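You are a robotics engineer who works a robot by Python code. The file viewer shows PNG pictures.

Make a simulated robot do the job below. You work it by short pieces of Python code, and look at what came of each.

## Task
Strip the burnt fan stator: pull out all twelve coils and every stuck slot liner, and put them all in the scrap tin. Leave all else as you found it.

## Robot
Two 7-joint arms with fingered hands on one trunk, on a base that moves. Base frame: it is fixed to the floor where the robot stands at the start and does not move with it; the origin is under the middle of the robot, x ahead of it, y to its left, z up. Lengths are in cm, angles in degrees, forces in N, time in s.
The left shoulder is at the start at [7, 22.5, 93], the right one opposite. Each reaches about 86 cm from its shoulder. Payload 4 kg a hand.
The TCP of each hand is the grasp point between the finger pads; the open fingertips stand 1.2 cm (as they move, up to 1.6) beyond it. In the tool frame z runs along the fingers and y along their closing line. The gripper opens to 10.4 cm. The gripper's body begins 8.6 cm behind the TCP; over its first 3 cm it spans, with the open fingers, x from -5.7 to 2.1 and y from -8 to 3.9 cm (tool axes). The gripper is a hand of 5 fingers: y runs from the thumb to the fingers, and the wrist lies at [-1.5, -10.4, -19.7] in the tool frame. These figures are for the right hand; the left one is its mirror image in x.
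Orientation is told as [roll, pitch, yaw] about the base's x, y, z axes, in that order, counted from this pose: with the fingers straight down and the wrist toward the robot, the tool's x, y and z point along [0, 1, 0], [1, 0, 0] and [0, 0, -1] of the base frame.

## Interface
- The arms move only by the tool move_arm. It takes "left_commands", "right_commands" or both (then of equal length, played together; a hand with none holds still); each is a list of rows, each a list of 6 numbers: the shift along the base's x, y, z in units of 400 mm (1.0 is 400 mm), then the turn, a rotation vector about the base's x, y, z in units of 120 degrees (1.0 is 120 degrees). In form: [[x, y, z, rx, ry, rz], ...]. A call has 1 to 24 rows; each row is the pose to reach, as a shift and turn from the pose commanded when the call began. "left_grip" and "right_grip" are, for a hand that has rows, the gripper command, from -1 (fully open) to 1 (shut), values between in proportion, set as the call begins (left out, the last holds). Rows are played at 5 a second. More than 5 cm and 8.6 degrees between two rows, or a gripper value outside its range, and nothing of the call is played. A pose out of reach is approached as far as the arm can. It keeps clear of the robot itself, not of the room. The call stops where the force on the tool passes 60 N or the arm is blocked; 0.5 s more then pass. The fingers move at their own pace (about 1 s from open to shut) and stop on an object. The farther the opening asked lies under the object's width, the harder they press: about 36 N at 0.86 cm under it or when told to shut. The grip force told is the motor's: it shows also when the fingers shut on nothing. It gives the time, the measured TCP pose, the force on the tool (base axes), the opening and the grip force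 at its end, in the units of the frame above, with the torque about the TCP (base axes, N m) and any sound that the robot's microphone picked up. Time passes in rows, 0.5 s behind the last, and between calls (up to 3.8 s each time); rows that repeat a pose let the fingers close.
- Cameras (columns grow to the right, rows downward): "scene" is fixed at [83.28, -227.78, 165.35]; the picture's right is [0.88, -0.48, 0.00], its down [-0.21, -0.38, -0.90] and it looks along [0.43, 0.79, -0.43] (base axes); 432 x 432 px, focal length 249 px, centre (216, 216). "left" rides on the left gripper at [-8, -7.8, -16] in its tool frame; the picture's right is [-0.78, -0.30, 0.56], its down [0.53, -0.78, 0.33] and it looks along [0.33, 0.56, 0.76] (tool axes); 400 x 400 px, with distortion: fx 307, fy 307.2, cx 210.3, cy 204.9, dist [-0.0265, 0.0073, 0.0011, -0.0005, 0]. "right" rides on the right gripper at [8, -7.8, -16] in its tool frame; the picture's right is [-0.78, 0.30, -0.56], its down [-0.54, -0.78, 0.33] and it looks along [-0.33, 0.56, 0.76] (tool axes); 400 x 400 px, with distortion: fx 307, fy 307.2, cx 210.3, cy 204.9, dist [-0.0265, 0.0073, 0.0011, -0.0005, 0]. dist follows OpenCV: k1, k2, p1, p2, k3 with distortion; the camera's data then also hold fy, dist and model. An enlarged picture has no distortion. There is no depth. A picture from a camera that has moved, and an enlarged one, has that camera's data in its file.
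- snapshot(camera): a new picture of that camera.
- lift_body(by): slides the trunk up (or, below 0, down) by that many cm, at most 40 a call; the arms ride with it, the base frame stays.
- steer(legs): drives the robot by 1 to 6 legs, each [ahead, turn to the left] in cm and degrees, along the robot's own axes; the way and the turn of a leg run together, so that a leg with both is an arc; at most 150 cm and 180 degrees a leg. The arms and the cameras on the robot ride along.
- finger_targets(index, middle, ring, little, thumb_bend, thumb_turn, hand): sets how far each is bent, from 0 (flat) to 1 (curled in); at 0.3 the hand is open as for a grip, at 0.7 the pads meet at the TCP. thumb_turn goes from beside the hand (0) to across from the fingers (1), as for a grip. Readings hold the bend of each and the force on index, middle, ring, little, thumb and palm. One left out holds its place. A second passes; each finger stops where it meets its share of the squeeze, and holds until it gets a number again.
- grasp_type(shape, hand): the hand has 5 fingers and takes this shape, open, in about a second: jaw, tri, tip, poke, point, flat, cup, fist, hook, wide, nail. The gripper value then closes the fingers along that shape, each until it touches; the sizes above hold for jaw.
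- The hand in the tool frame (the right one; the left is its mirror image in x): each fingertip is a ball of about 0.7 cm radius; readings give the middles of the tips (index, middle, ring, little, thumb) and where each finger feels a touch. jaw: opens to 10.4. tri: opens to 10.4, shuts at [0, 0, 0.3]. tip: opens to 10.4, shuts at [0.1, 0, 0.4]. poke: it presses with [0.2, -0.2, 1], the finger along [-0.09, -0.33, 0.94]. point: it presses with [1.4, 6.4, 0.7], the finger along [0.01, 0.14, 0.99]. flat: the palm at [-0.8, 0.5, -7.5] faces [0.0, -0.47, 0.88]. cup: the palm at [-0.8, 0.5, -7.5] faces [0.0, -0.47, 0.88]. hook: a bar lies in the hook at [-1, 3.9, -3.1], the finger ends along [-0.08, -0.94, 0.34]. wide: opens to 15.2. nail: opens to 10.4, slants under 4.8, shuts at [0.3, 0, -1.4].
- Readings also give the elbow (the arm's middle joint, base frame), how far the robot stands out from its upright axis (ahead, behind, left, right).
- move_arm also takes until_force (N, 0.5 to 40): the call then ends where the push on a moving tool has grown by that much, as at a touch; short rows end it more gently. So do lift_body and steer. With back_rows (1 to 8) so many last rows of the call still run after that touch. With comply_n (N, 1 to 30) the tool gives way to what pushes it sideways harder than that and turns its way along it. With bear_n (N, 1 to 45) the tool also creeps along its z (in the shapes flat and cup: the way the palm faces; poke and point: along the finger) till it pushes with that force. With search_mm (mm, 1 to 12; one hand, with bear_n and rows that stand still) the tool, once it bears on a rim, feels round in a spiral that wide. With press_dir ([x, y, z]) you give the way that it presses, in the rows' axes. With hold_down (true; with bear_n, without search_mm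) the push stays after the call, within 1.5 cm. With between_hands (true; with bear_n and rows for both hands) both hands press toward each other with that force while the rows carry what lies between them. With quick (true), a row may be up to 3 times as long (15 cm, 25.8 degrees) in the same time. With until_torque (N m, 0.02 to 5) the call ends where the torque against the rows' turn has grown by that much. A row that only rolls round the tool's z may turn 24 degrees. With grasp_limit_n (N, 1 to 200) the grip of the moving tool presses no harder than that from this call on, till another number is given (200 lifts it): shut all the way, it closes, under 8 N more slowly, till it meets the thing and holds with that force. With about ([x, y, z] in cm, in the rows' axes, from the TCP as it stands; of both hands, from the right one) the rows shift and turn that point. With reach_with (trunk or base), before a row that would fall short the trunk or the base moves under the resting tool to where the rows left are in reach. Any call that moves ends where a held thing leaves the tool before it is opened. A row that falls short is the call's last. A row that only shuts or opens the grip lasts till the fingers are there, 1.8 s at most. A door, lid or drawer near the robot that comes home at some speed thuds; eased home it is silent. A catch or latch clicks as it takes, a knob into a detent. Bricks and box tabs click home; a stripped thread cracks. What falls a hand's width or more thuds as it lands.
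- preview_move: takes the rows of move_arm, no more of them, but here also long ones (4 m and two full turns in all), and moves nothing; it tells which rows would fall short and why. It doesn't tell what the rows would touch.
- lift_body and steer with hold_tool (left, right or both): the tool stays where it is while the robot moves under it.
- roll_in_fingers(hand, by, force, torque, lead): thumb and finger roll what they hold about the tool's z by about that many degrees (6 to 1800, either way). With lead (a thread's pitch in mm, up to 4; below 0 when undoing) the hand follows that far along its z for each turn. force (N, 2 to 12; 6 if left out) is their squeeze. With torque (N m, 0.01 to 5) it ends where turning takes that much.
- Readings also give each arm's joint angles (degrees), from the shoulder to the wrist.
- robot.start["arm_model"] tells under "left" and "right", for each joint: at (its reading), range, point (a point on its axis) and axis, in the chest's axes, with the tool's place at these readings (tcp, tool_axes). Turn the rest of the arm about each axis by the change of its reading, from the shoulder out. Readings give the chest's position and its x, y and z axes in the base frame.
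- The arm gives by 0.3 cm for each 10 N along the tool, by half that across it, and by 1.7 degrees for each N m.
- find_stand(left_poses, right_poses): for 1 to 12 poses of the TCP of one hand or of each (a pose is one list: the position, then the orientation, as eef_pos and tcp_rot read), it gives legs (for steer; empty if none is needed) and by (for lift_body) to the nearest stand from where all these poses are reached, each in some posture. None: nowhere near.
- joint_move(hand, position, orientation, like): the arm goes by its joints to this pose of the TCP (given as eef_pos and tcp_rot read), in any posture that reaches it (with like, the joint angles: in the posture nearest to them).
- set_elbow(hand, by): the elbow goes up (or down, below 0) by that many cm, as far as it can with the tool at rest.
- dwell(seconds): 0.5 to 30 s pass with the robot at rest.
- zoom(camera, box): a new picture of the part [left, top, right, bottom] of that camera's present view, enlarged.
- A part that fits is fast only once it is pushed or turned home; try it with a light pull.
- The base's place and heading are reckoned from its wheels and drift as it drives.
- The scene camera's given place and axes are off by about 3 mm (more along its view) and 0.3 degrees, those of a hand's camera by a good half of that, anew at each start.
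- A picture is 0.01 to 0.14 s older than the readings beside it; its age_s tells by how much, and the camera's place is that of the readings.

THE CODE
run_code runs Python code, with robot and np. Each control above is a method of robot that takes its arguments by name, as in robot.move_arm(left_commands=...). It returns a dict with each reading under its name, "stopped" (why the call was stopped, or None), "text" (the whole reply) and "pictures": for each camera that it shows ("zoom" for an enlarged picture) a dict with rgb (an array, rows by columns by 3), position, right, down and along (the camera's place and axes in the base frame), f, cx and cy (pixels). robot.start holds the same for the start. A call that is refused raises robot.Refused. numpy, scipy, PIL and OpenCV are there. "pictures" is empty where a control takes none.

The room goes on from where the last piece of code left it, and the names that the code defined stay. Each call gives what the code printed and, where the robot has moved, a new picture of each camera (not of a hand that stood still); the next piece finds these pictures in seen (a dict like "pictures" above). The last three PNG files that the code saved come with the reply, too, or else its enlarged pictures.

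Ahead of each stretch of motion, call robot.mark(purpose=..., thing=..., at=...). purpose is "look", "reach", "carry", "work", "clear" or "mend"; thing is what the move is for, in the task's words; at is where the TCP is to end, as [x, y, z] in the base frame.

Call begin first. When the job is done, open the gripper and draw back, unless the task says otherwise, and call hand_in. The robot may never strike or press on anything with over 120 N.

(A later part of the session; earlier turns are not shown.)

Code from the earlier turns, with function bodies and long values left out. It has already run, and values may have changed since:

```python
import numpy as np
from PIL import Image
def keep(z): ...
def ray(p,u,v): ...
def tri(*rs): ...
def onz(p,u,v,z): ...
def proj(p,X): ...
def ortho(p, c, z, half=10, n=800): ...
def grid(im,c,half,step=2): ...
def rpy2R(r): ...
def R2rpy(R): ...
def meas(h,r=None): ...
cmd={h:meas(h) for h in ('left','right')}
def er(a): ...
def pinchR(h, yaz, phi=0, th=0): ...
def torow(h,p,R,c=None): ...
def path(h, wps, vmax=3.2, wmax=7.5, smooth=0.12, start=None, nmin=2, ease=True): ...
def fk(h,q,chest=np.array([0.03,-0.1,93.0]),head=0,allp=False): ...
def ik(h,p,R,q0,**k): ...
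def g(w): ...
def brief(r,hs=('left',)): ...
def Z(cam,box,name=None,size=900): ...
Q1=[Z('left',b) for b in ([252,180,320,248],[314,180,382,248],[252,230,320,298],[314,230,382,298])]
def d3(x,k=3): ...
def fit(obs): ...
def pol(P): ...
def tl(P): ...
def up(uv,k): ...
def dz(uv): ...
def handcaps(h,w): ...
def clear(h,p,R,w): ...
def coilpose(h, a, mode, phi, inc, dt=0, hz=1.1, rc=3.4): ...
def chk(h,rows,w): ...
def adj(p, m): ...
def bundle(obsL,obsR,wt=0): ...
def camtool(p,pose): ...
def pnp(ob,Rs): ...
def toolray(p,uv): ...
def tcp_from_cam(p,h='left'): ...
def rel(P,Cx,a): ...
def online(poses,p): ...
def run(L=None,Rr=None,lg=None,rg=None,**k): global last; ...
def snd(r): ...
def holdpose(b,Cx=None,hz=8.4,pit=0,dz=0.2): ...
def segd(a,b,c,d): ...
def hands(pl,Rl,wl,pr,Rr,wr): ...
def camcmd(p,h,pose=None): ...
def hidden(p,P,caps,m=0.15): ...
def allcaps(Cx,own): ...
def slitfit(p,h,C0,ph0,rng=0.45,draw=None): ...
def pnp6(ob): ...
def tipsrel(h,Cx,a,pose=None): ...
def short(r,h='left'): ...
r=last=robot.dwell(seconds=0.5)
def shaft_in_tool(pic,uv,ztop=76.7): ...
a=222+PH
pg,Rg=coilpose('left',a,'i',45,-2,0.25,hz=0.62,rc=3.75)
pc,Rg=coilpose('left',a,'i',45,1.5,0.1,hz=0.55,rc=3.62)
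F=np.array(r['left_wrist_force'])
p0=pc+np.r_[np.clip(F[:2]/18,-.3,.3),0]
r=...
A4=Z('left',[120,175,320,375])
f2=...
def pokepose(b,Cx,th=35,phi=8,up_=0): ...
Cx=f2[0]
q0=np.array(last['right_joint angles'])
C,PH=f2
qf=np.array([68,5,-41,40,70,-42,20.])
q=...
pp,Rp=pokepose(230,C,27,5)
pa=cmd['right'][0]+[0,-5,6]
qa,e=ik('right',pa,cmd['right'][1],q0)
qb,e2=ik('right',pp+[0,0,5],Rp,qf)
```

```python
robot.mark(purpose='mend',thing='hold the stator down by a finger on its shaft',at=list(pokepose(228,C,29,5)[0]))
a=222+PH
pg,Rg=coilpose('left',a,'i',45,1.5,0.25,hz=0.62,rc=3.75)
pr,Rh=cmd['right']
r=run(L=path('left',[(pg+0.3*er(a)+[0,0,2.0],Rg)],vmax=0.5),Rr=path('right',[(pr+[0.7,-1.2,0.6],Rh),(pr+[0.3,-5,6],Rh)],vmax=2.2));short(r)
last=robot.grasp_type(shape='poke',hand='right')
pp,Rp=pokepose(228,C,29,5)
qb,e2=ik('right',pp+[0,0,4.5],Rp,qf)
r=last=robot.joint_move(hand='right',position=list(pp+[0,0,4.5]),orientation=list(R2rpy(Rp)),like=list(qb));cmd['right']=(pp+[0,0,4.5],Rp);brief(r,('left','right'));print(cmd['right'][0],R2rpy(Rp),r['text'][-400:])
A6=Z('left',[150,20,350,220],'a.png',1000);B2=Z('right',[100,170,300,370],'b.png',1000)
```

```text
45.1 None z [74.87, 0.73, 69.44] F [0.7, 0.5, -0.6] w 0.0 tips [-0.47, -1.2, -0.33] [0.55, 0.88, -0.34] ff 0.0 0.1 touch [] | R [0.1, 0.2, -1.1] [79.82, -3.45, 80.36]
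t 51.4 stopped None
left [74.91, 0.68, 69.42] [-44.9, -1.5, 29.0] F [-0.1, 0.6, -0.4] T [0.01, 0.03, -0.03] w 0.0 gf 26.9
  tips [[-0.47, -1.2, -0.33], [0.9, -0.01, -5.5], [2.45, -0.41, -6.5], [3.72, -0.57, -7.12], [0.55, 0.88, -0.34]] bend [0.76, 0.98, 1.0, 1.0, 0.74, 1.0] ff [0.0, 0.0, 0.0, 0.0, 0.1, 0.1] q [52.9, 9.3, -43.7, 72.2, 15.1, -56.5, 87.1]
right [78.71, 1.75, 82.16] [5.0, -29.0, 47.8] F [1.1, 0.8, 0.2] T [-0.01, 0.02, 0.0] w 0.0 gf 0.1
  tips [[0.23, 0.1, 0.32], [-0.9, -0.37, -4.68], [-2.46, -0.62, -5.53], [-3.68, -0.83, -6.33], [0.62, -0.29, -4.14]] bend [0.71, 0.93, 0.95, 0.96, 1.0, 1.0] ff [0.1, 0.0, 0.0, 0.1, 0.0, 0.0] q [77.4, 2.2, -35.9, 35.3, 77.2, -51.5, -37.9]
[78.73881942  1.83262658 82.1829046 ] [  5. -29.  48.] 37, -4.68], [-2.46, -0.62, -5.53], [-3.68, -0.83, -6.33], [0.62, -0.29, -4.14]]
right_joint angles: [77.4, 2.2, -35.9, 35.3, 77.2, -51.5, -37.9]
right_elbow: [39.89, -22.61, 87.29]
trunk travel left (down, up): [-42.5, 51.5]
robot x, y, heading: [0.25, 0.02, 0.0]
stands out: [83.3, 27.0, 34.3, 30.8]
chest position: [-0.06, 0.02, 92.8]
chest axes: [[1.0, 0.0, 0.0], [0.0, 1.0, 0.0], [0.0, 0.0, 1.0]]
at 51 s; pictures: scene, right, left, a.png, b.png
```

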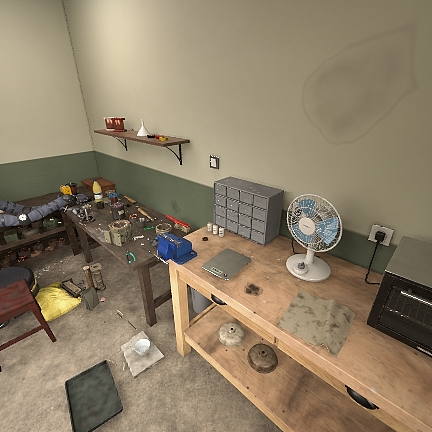

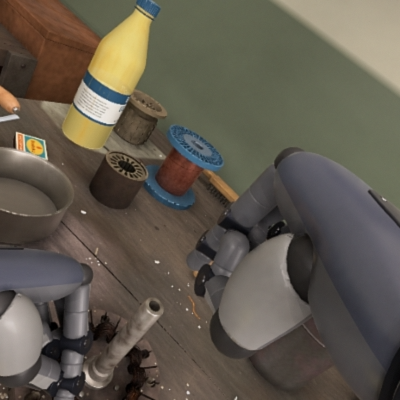

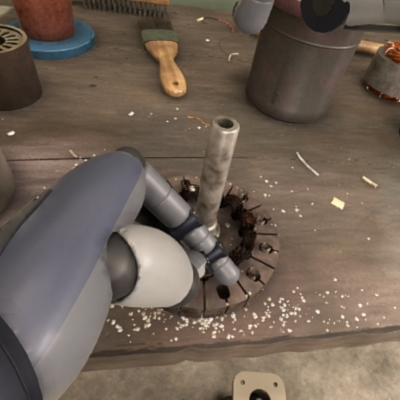

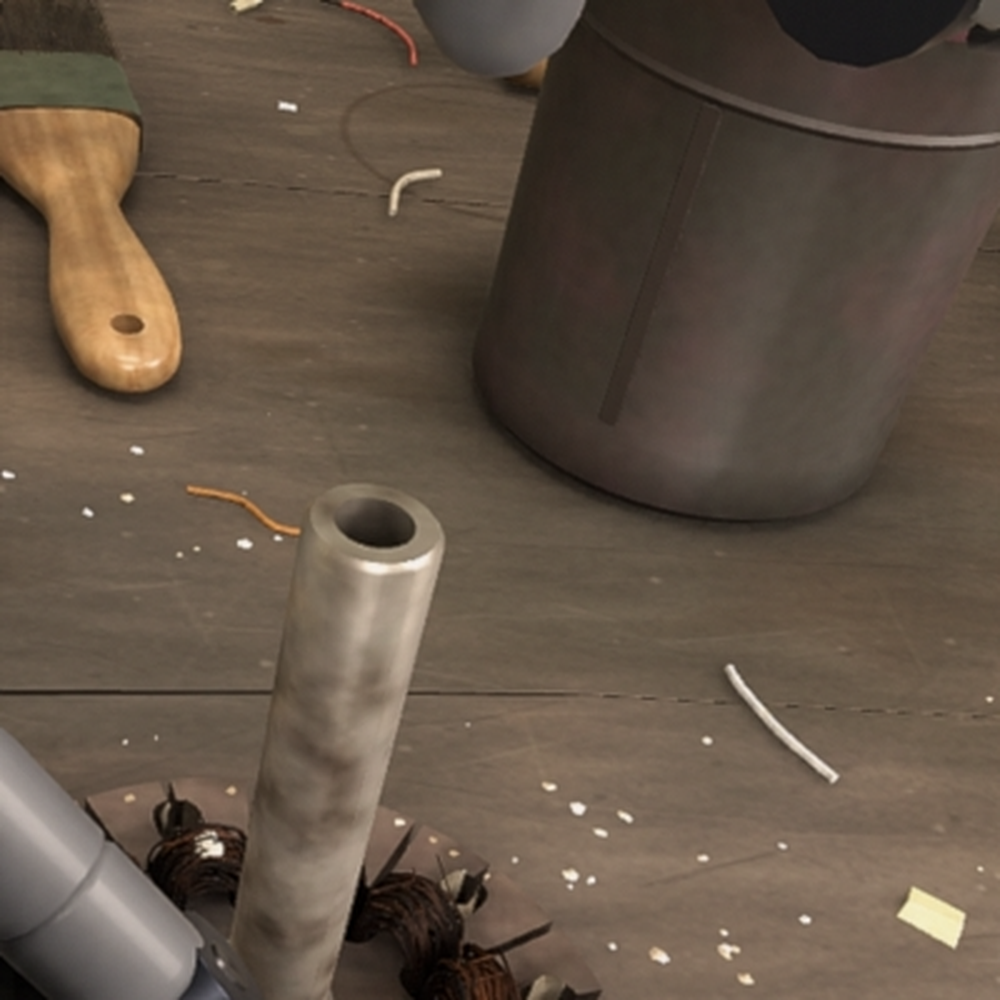

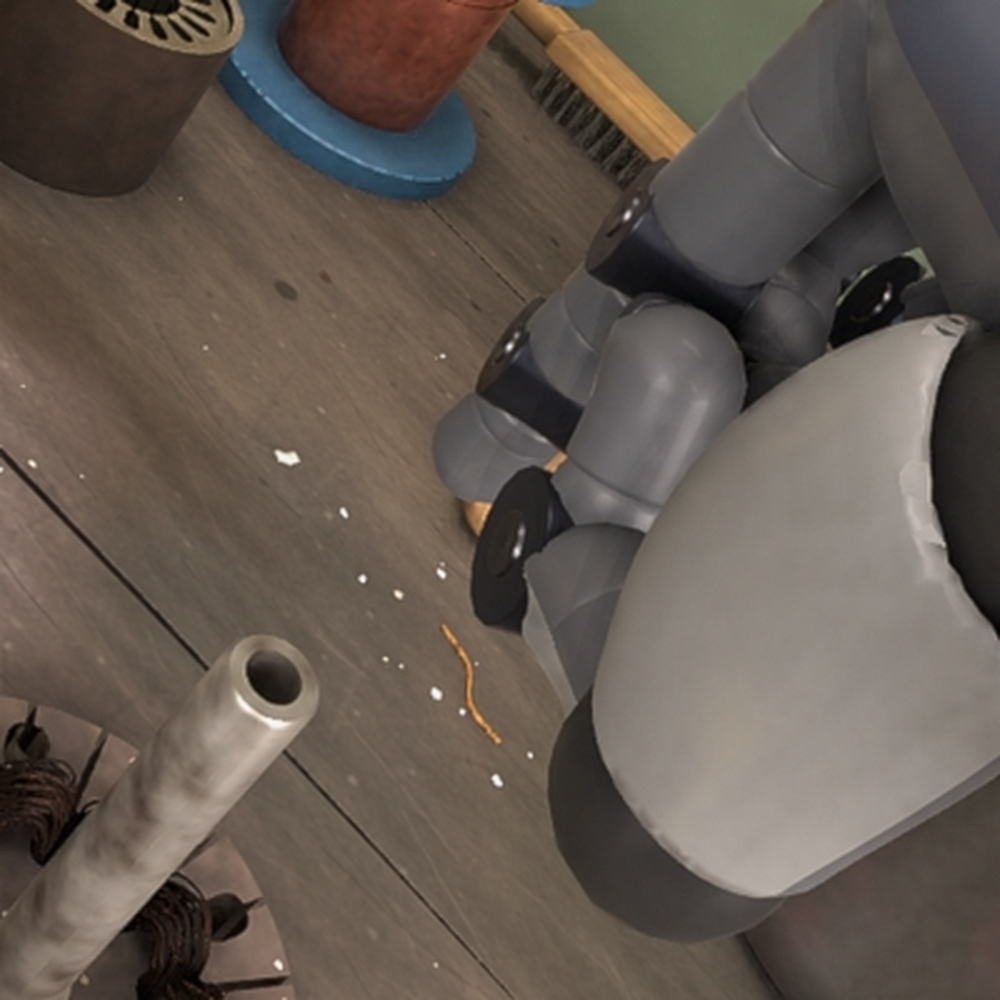

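```python
uL,uR=d3((374,521),2.5),d3((274,677),2.5)
print(tri(ray(A6,*uL),ray(B2,*uR)),tri(ray(camcmd(A6,'left'),*uL),ray(camcmd(B2,'right'),*uR)))
print(onz(camcmd(B2,'right'),*uR,76.75),onz(camcmd(A6,'left'),*uL,76.85),tcp_from_cam(B2,'right')[0],tcp_from_cam(A6)[0],cmd['left'][0])
A4=Z('left',[130,165,330,365]);f2=slitfit(camcmd(A4,'left'),'left',C,PH)
print(cmd['right'][0]+Rp@np.array(last['right_fingertips'][0]))
```

```text
(array([78.51137479,  2.28571935, 76.70303071]), [0.038632497648464846, 0.03863249764846757]) (array([78.26458046,  2.11544156, 77.04593892]), [0.05484192934217491, 0.054841929342192515])
[78.47351213  2.19528015 76.75      ] [78.6283879   2.16048344 76.85      ] [78.67005437  1.87346335 82.20218652] [74.87833375  0.81201722 69.36042286] [74.85363605  0.63776453 69.57326528]
fit [ 78.82   2.09 -13.57] n 14 inl 14 sd [0.02 0.02 0.2 ]
[78.70325422  2.17722974 81.97010475]
at 51 s; pictures: 142_zoom.png
```

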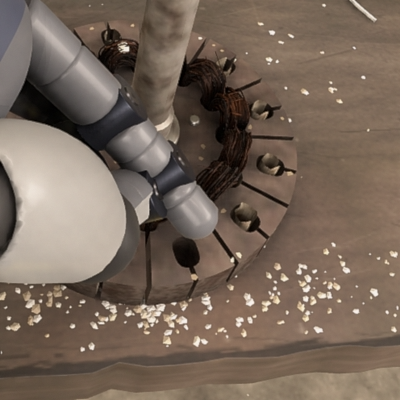

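```python
top=np.array([78.5,2.22,76.72]);ball=np.array([0.23,0.08,0.32])
pt=top+[0,0,0.7]-Rp@ball
robot.mark(purpose='work',thing='hold the stator down by its shaft',at=list(pt))
r=run(Rr=path('right',[(pt+[0,0,2.0],Rp),(pt+[0,0,0.1],Rp)],vmax=1.3));short(r,'right')
r=run(Rr=[cmd['right']]*5,bear_n=28,press_dir=[0,0,-1],hold_down=True);short(r,'right');print(r['text'][-300:])
A6=Z('left',[170,60,290,180],'a.png',1000);B2=Z('right',[130,190,270,330],'b.png',1000)
```

```text
52.6 None z [78.5, 1.93, 77.75] F [0.2, 0.1, 0.4] w 0.0 tips [0.23, 0.1, 0.32] [0.62, -0.29, -4.14] ff 0.0 0.0 touch [] | R [0.2, 0.1, 0.4] [78.5, 1.93, 77.75]
53.8 None z [78.42, 1.83, 77.46] F [-3.9, -3.8, 24.3] w 0.0 tips [0.17, 0.16, 0.47] [0.62, -0.29, -4.14] ff 24.4 0.0 touch [[0.09, 0.3, 0.91]] | R [-3.9, -3.8, 24.3] [78.42, 1.83, 77.46]
joints allow a turn about the tool's z of: [100.0, -10.0]
trunk travel left (down, up): [-42.5, 51.5]
robot x, y, heading: [0.25, 0.02, 0.0]
stands out: [82.8, 27.0, 34.3, 30.8]
chest position: [-0.23, -0.02, 92.77]
chest axes: [[1.0, -0.0004, 0.0039], [0.0004, 1.0, 0.0006], [-0.0039, -0.0006, 1.0]]
at 54 s; pictures: scene, right, a.png, b.png
```

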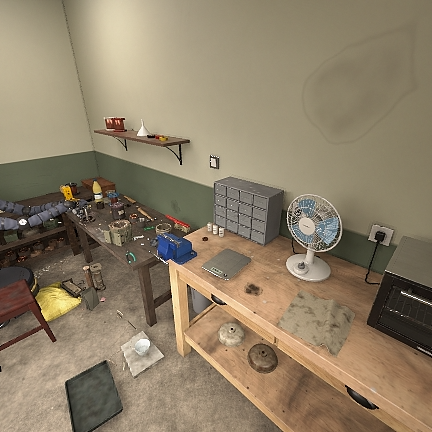

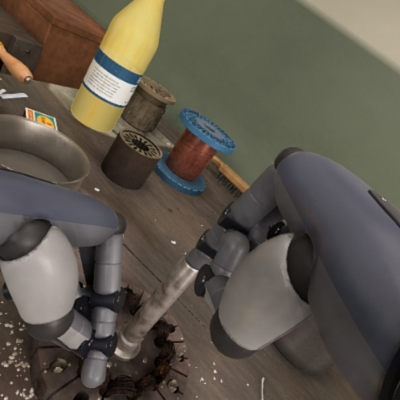

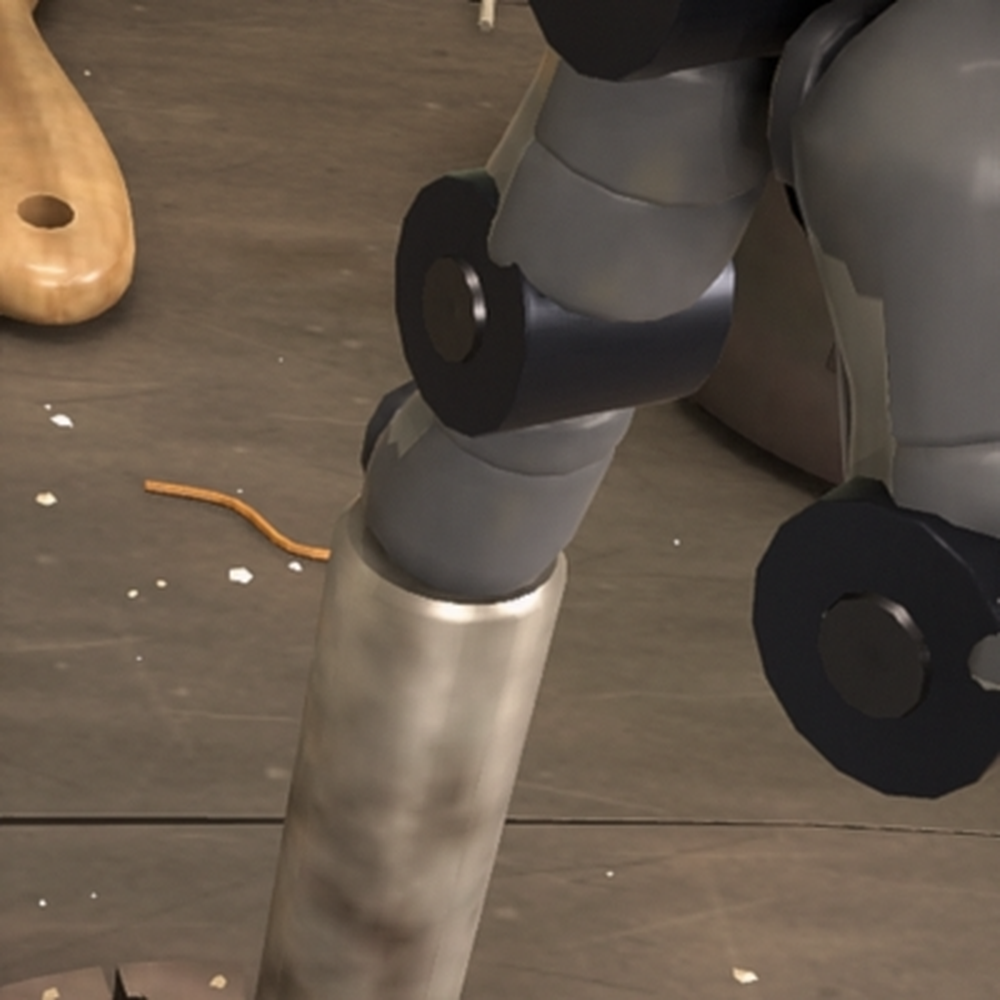

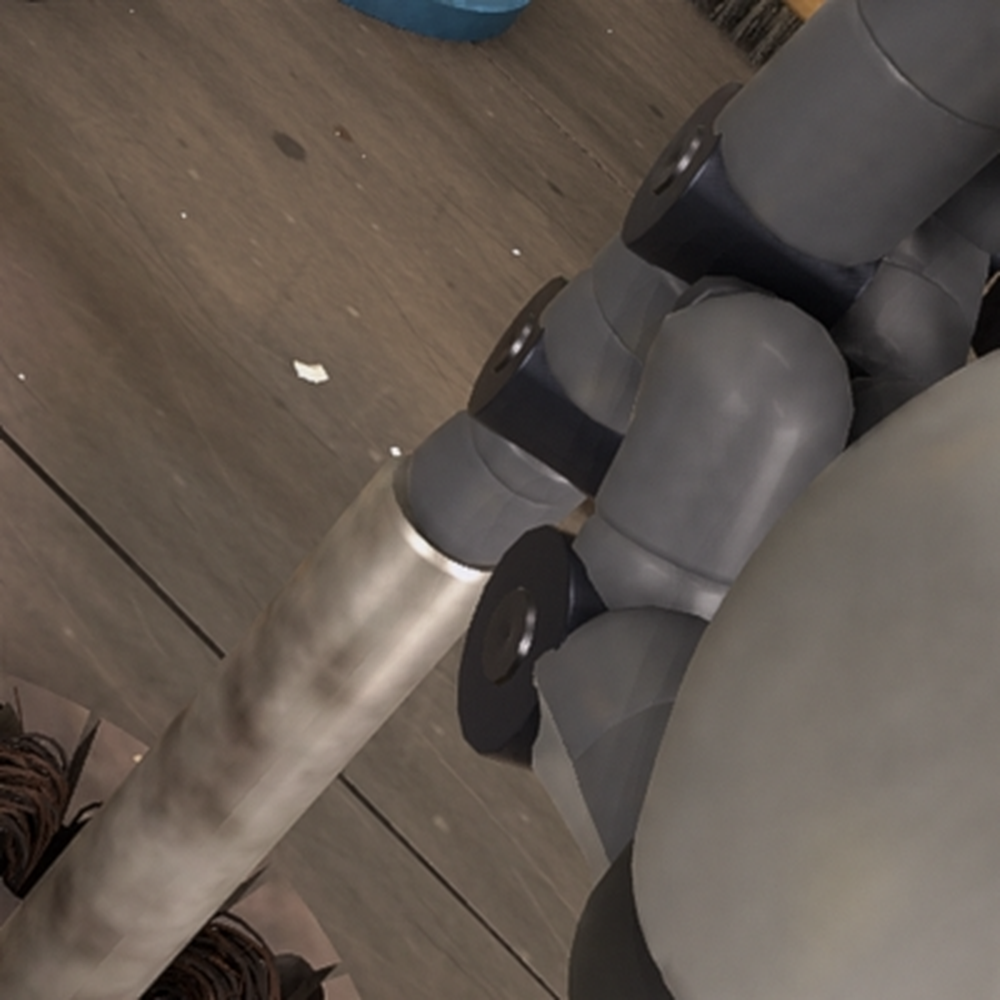

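```python
def relrows(d,n=3): return [list(np.array(d)*min(1,(i+1)/2)/40)+[0,0,0] for i in range(n)]
r=last=robot.move_arm(right_commands=relrows([-0.33,-0.3,0],4),bear_n=30,press_dir=[0,0,-1],hold_down=True);cmd['right']=meas('right');short(r,'right')
def actual(h,pic):
    tp,tR=tcp_from_cam(pic,h);p,R=meas(h);return (tp+p)/2,R
ZT=66.72
def locate(C0,ph0,box=[120,165,330,375],rng=0.45,draw=None):
    # stator in the world, seen from the left hand, and the hand's offset from its commanded pose
    pic=Z('left',box);pa=actual('left',pic)
    f=slitfit(camcmd(pic,'left',pa),'left',np.array([C0[0],C0[1],ZT]),ph0,rng=rng,draw=draw)
    b=pa[0]-cmd['left'][0];print('bias',b.round(2));return f[0],f[1],b
C,PH,bias=locate(C,PH);a=222+PH
pg,Rg=coilpose('left',a,'i',45,1.5,0.25,hz=0.62,rc=3.75);pg=pg-bias
robot.mark(purpose='mend',thing='grip the coil anew after the slip',at=list(pg))
r=run(L=[(pg+0.25*er(a)+[0,0,2.0],Rg),(pg+0.1*er(a)+[0,0,1.8],Rg)]+[(pg+[0,0,z],Rg) for z in (1.5,1.0,0.55,0.2,0)],lg=g(1.4));short(r)
A3=Z('left',[160,200,290,330],'a.png',1000)
C2,PH2,b2=locate(C,PH);print(tipsrel('left',C2,222+PH2,(cmd['left'][0]+b2,Rg)))
```

```text
55.1 None z [78.06, 1.53, 77.29] F [-0.5, -2.5, 28.2] w 0.0 tips [0.12, 0.53, 0.49] [0.62, -0.29, -4.14] ff 28.2 0.0 touch [[0.05, 0.61, 0.92]] | R [-0.5, -2.5, 28.2] [78.06, 1.53, 77.29]
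fit [ 78.79   2.2  -13.39] n 14 inl 14 sd [0.03 0.02 0.21]
bias [-0.19  0.1   0.17]
57.0 None z [75.26, 0.8, 67.76] F [0.5, -0.5, 6.1] w 1.53 tips [-0.13, 1.33, 0.41] [0.06, -1.5, 0.25] ff 5.5 0.3 touch [[0.33, 1.42, 1.13]] | R [4.7, 1.2, 28.1] [78.14, 1.64, 77.32]
fit [ 78.72   2.19 -13.14] n 16 inl 16 sd [0.02 0.02 0.15]
bias [-0.14  0.09  0.43]
[array([ 2.32, -0.06,  0.95]), array([ 5.15, -0.32,  0.85])]
at 57 s; pictures: scene, left, a.png
```

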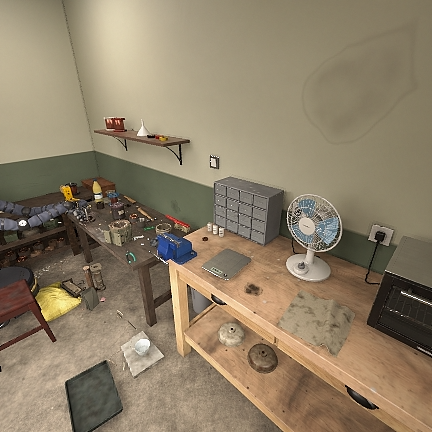

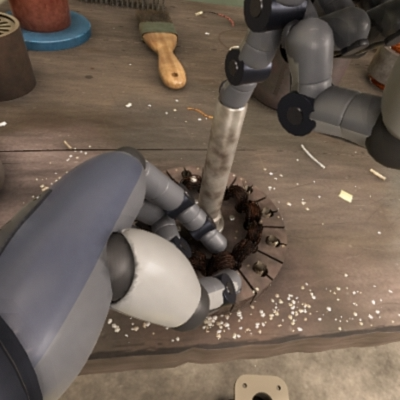

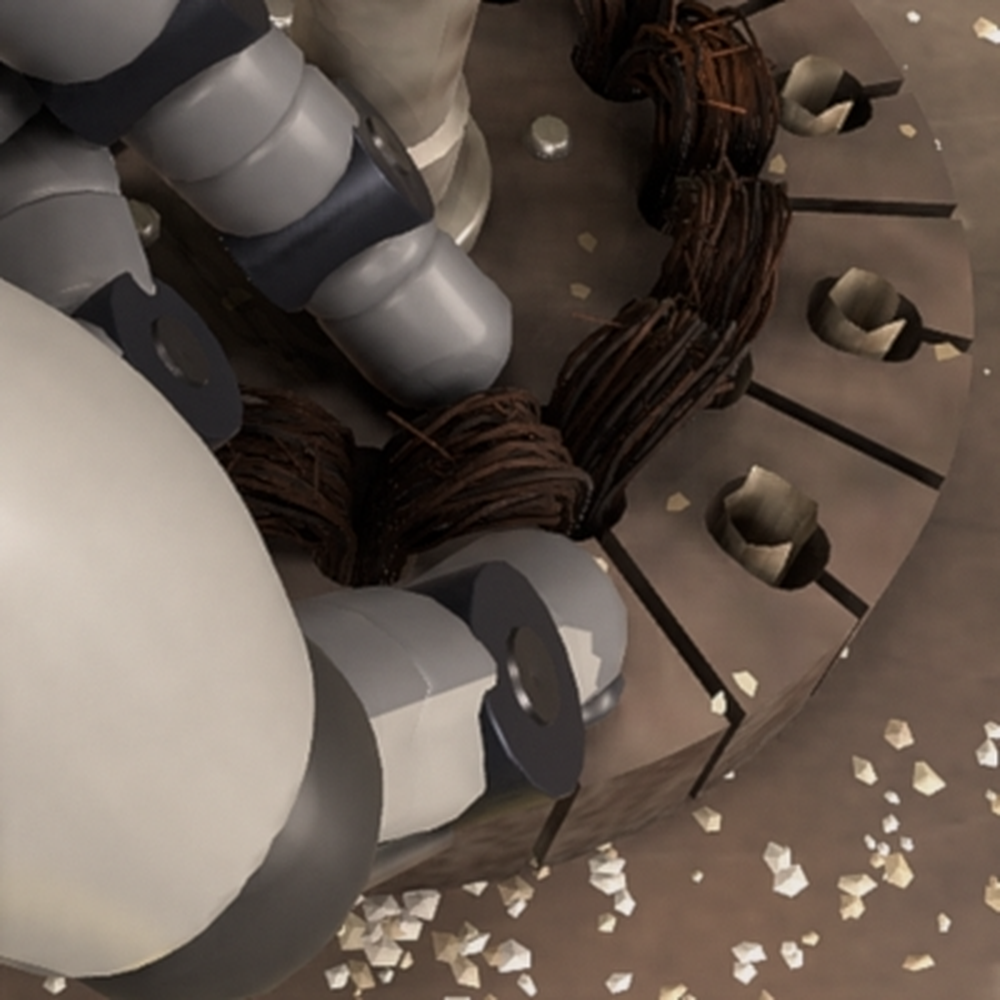

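```python
pc=pg-0.12*er(a)+0.12*er(a+90)
r=run(L=[((pg+pc)/2,Rg),(pc,Rg),(pc,Rg),(pc,Rg),(pc,Rg),(pc,Rg),(pc,Rg)],lg=1,grasp_limit_n=200);short(r);print(r['left_grip_force'])
A3=Z('left',[160,200,290,330],'a.png',1000)
robot.mark(purpose='work',thing='pull out a coil',at=list(pc+[0,0,2.5]))
F=np.array(r['left_wrist_force']);p0=pc+np.r_[np.clip(F[:2]/25,-.25,.25),0]
if r['left_finger forces'][0]>10:
    r=run(L=path('left',[(p0+[0,0,1.0],Rg)],vmax=0.4,ease=False,nmin=1));short(r);print(r['left_grip_force'])
A3b=Z('left',[160,200,290,330],'b.png',1000)
B3=Z('right',[40,290,150,400],'c.png',1000)
```

```text
59.4 None z [75.29, 0.82, 67.78] F [-0.1, 1.0, 5.4] w 0.3 tips [-0.11, 0.76, 0.39] [-0.05, -0.95, 0.14] ff 38.2 32.0 touch [[0.0, 0.62, 0.58], [-0.01, -0.4, 0.2]] | R [7.9, 3.9, 29.2] [78.28, 1.82, 77.3]
36.9
60.3 None z [75.24, 0.78, 67.84] F [-3.1, 1.2, -6.2] w 0.3 tips [-0.11, 0.91, 0.37] [-0.05, -0.95, 0.14] ff 28.9 31.7 touch [[-0.05, 0.52, 0.39], [0.17, -0.37, 0.21]] | R [6.8, 3.4, 31.3] [78.31, 1.84, 77.3]
35.6
at 60 s; pictures: scene, left, a.png, b.png, c.png
```

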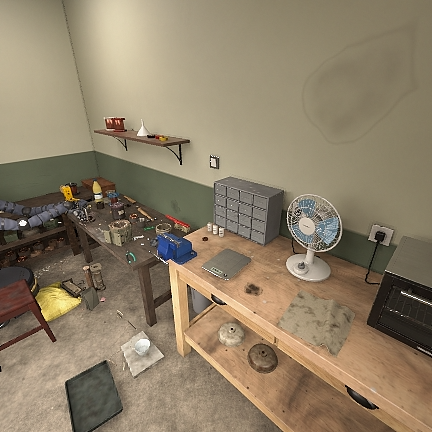

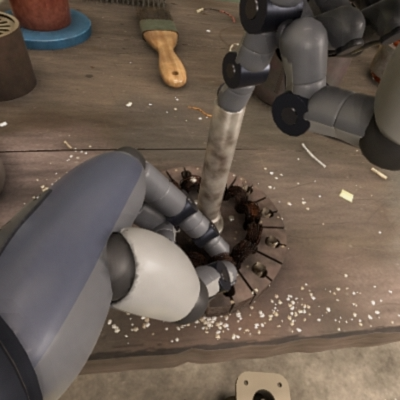

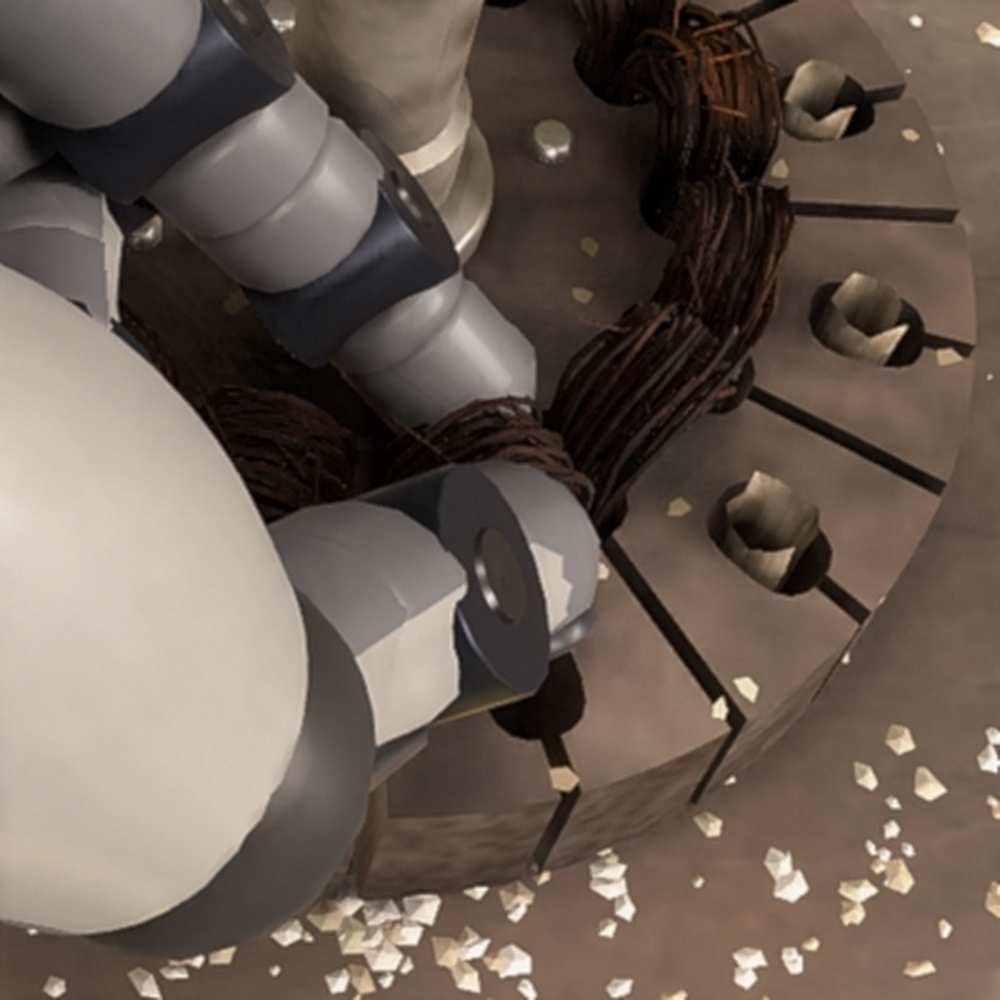

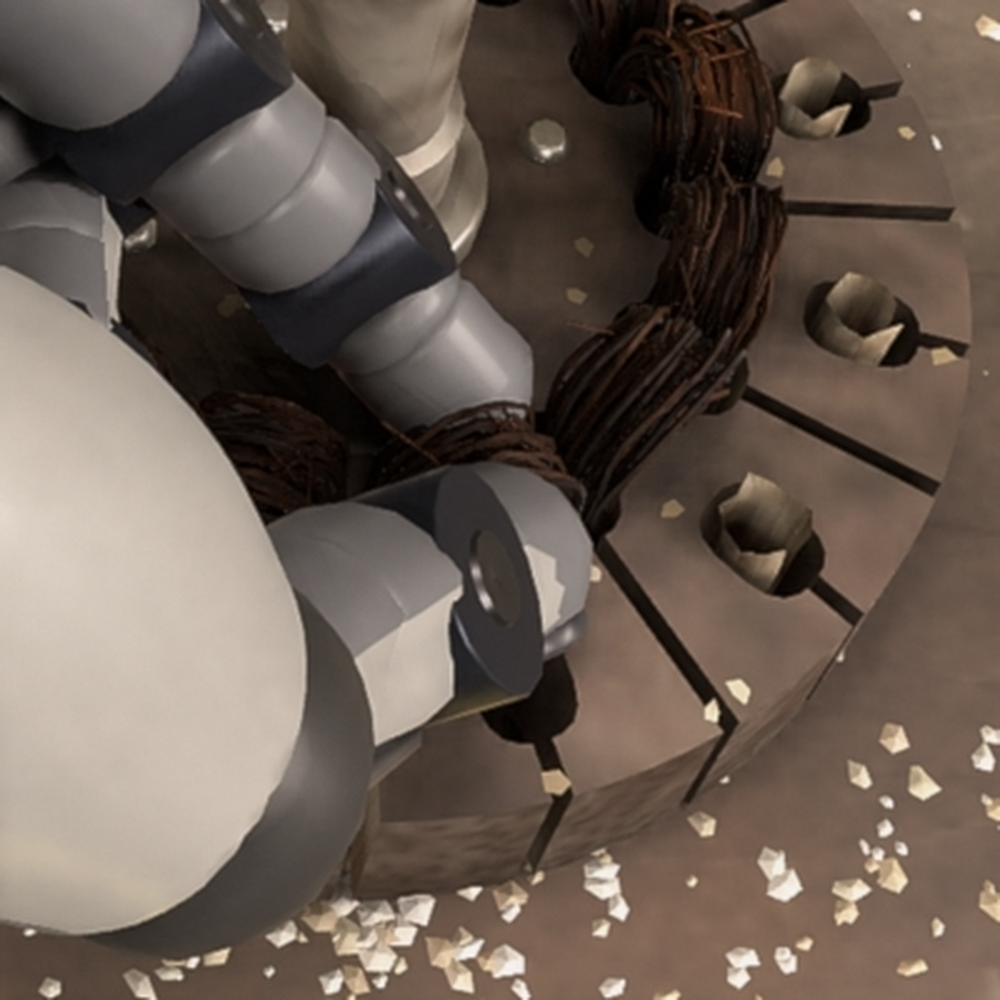

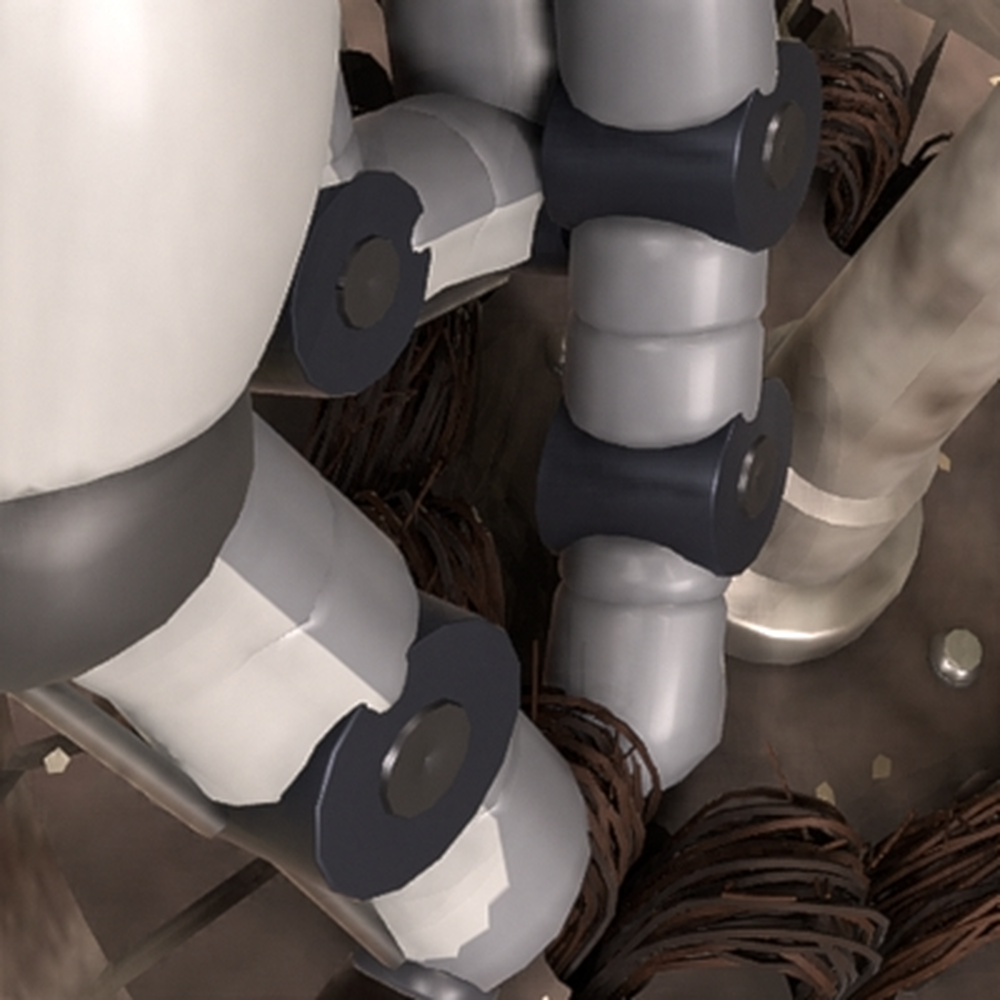

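```python
p0=p0+[-0.08,0.03,0]
for z in (1.55,1.85,2.1):
    r=run(L=path('left',[(p0+[0,0,z],Rg)],vmax=0.4,ease=False,nmin=1));short(r)
    if r['stopped'] or r['left_finger forces'][0]<3 or r['left_eef_pos'][2]>68.6 or r['left_wrist_force'][2]<-24.5:break
A3b=Z('left',[160,200,290,330],'b.png',1000)
B3=Z('right',[40,290,150,400],'c.png',1000)
```

```text
60.9 None z [75.3, 0.79, 68.01] F [-2.4, -1.5, -15.9] w 0.22 tips [-0.11, 0.91, 0.37] [0.14, -0.87, 0.21] ff 27.4 29.7 touch [[-0.12, 0.45, 0.41], [0.07, -0.38, 0.14]] | R [5.1, 4.1, 31.5] [78.29, 1.72, 77.47]
61.6 None z [75.35, 0.77, 68.25] F [-3.4, -2.4, -19.7] w 0.22 tips [-0.11, 0.91, 0.37] [0.34, -0.91, 0.2] ff 26.2 29.8 touch [[-0.16, 0.48, 0.42], [0.25, -0.39, 0.22]] | R [5.1, 3.8, 31.0] [78.33, 1.75, 77.49]
62.5 stopped in row 1 (left hand): the held thing left the tool; the comman z [75.41, 0.86, 70.12] F [0.4, -0.3, 0.5] w 0.18 tips [-0.36, -0.86, -0.23] [0.59, 0.44, -0.05] ff 0.0 0.1 touch [] | R [8.9, 3.6, 28.4] [78.27, 1.71, 77.48]
at 63 s; pictures: scene, left, b.png, c.png
```

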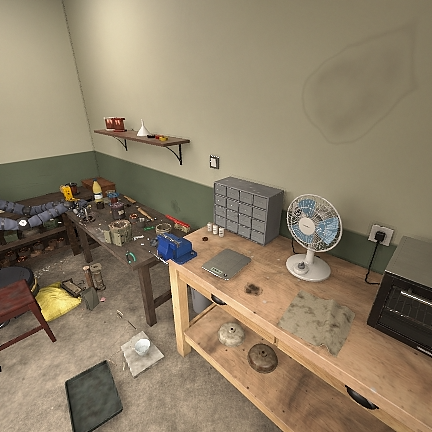

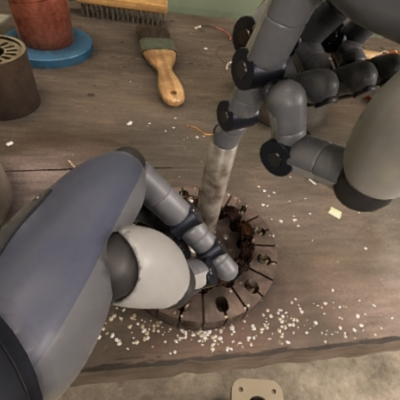

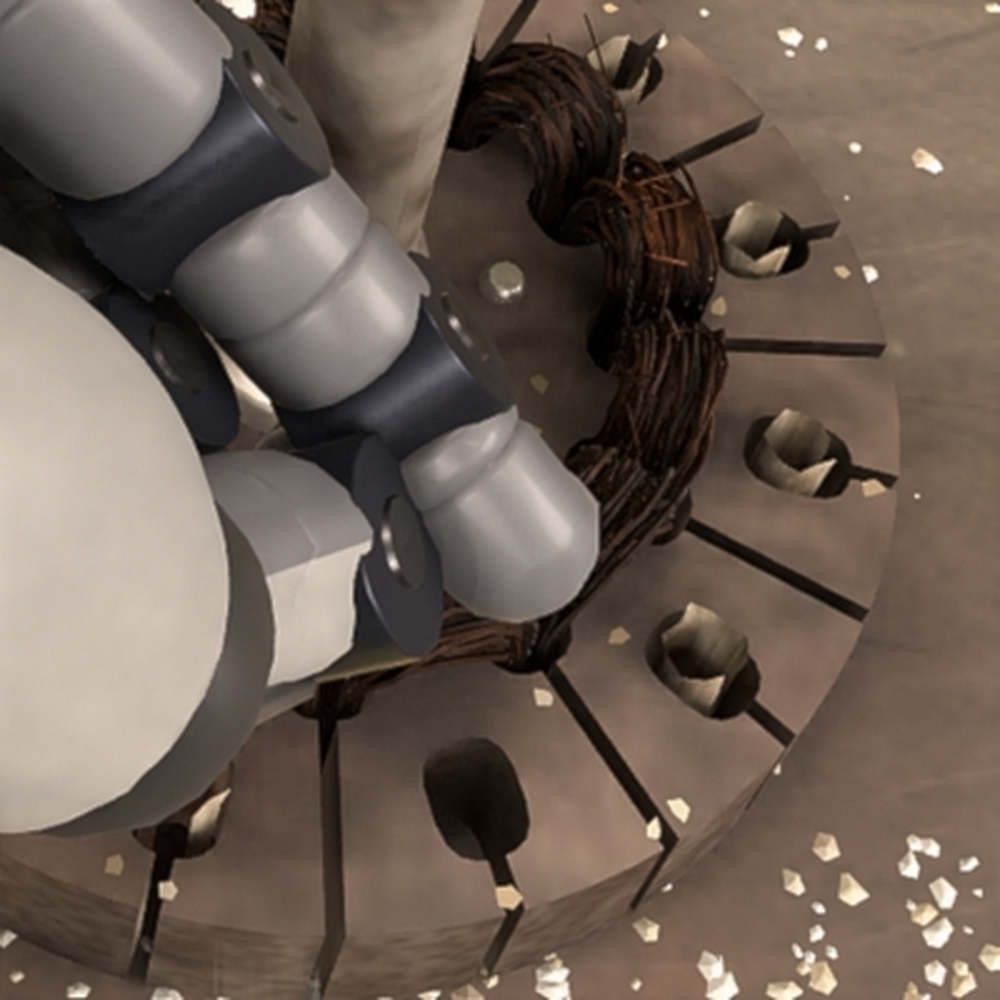

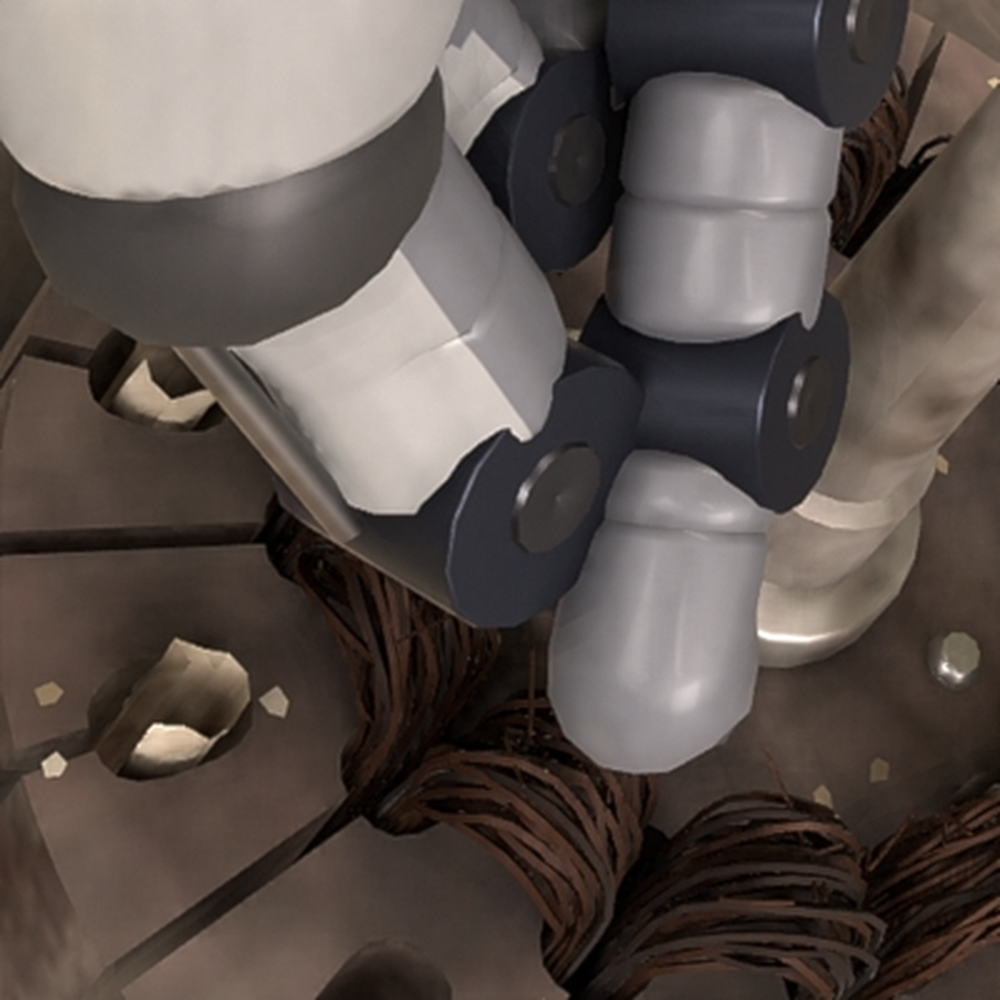

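```python
cmd['left']=meas('left')
Z('right',[90,300,190,400],'a.png',1000)
Image.fromarray(Q1[0]['rgb'][60:260,120:320]).resize((900,900),Image.LANCZOS).save('b.png')
Z('left',[200,190,280,270],'c.png',1000);
```

```text
at 63 s; pictures: a.png, b.png, c.png
```

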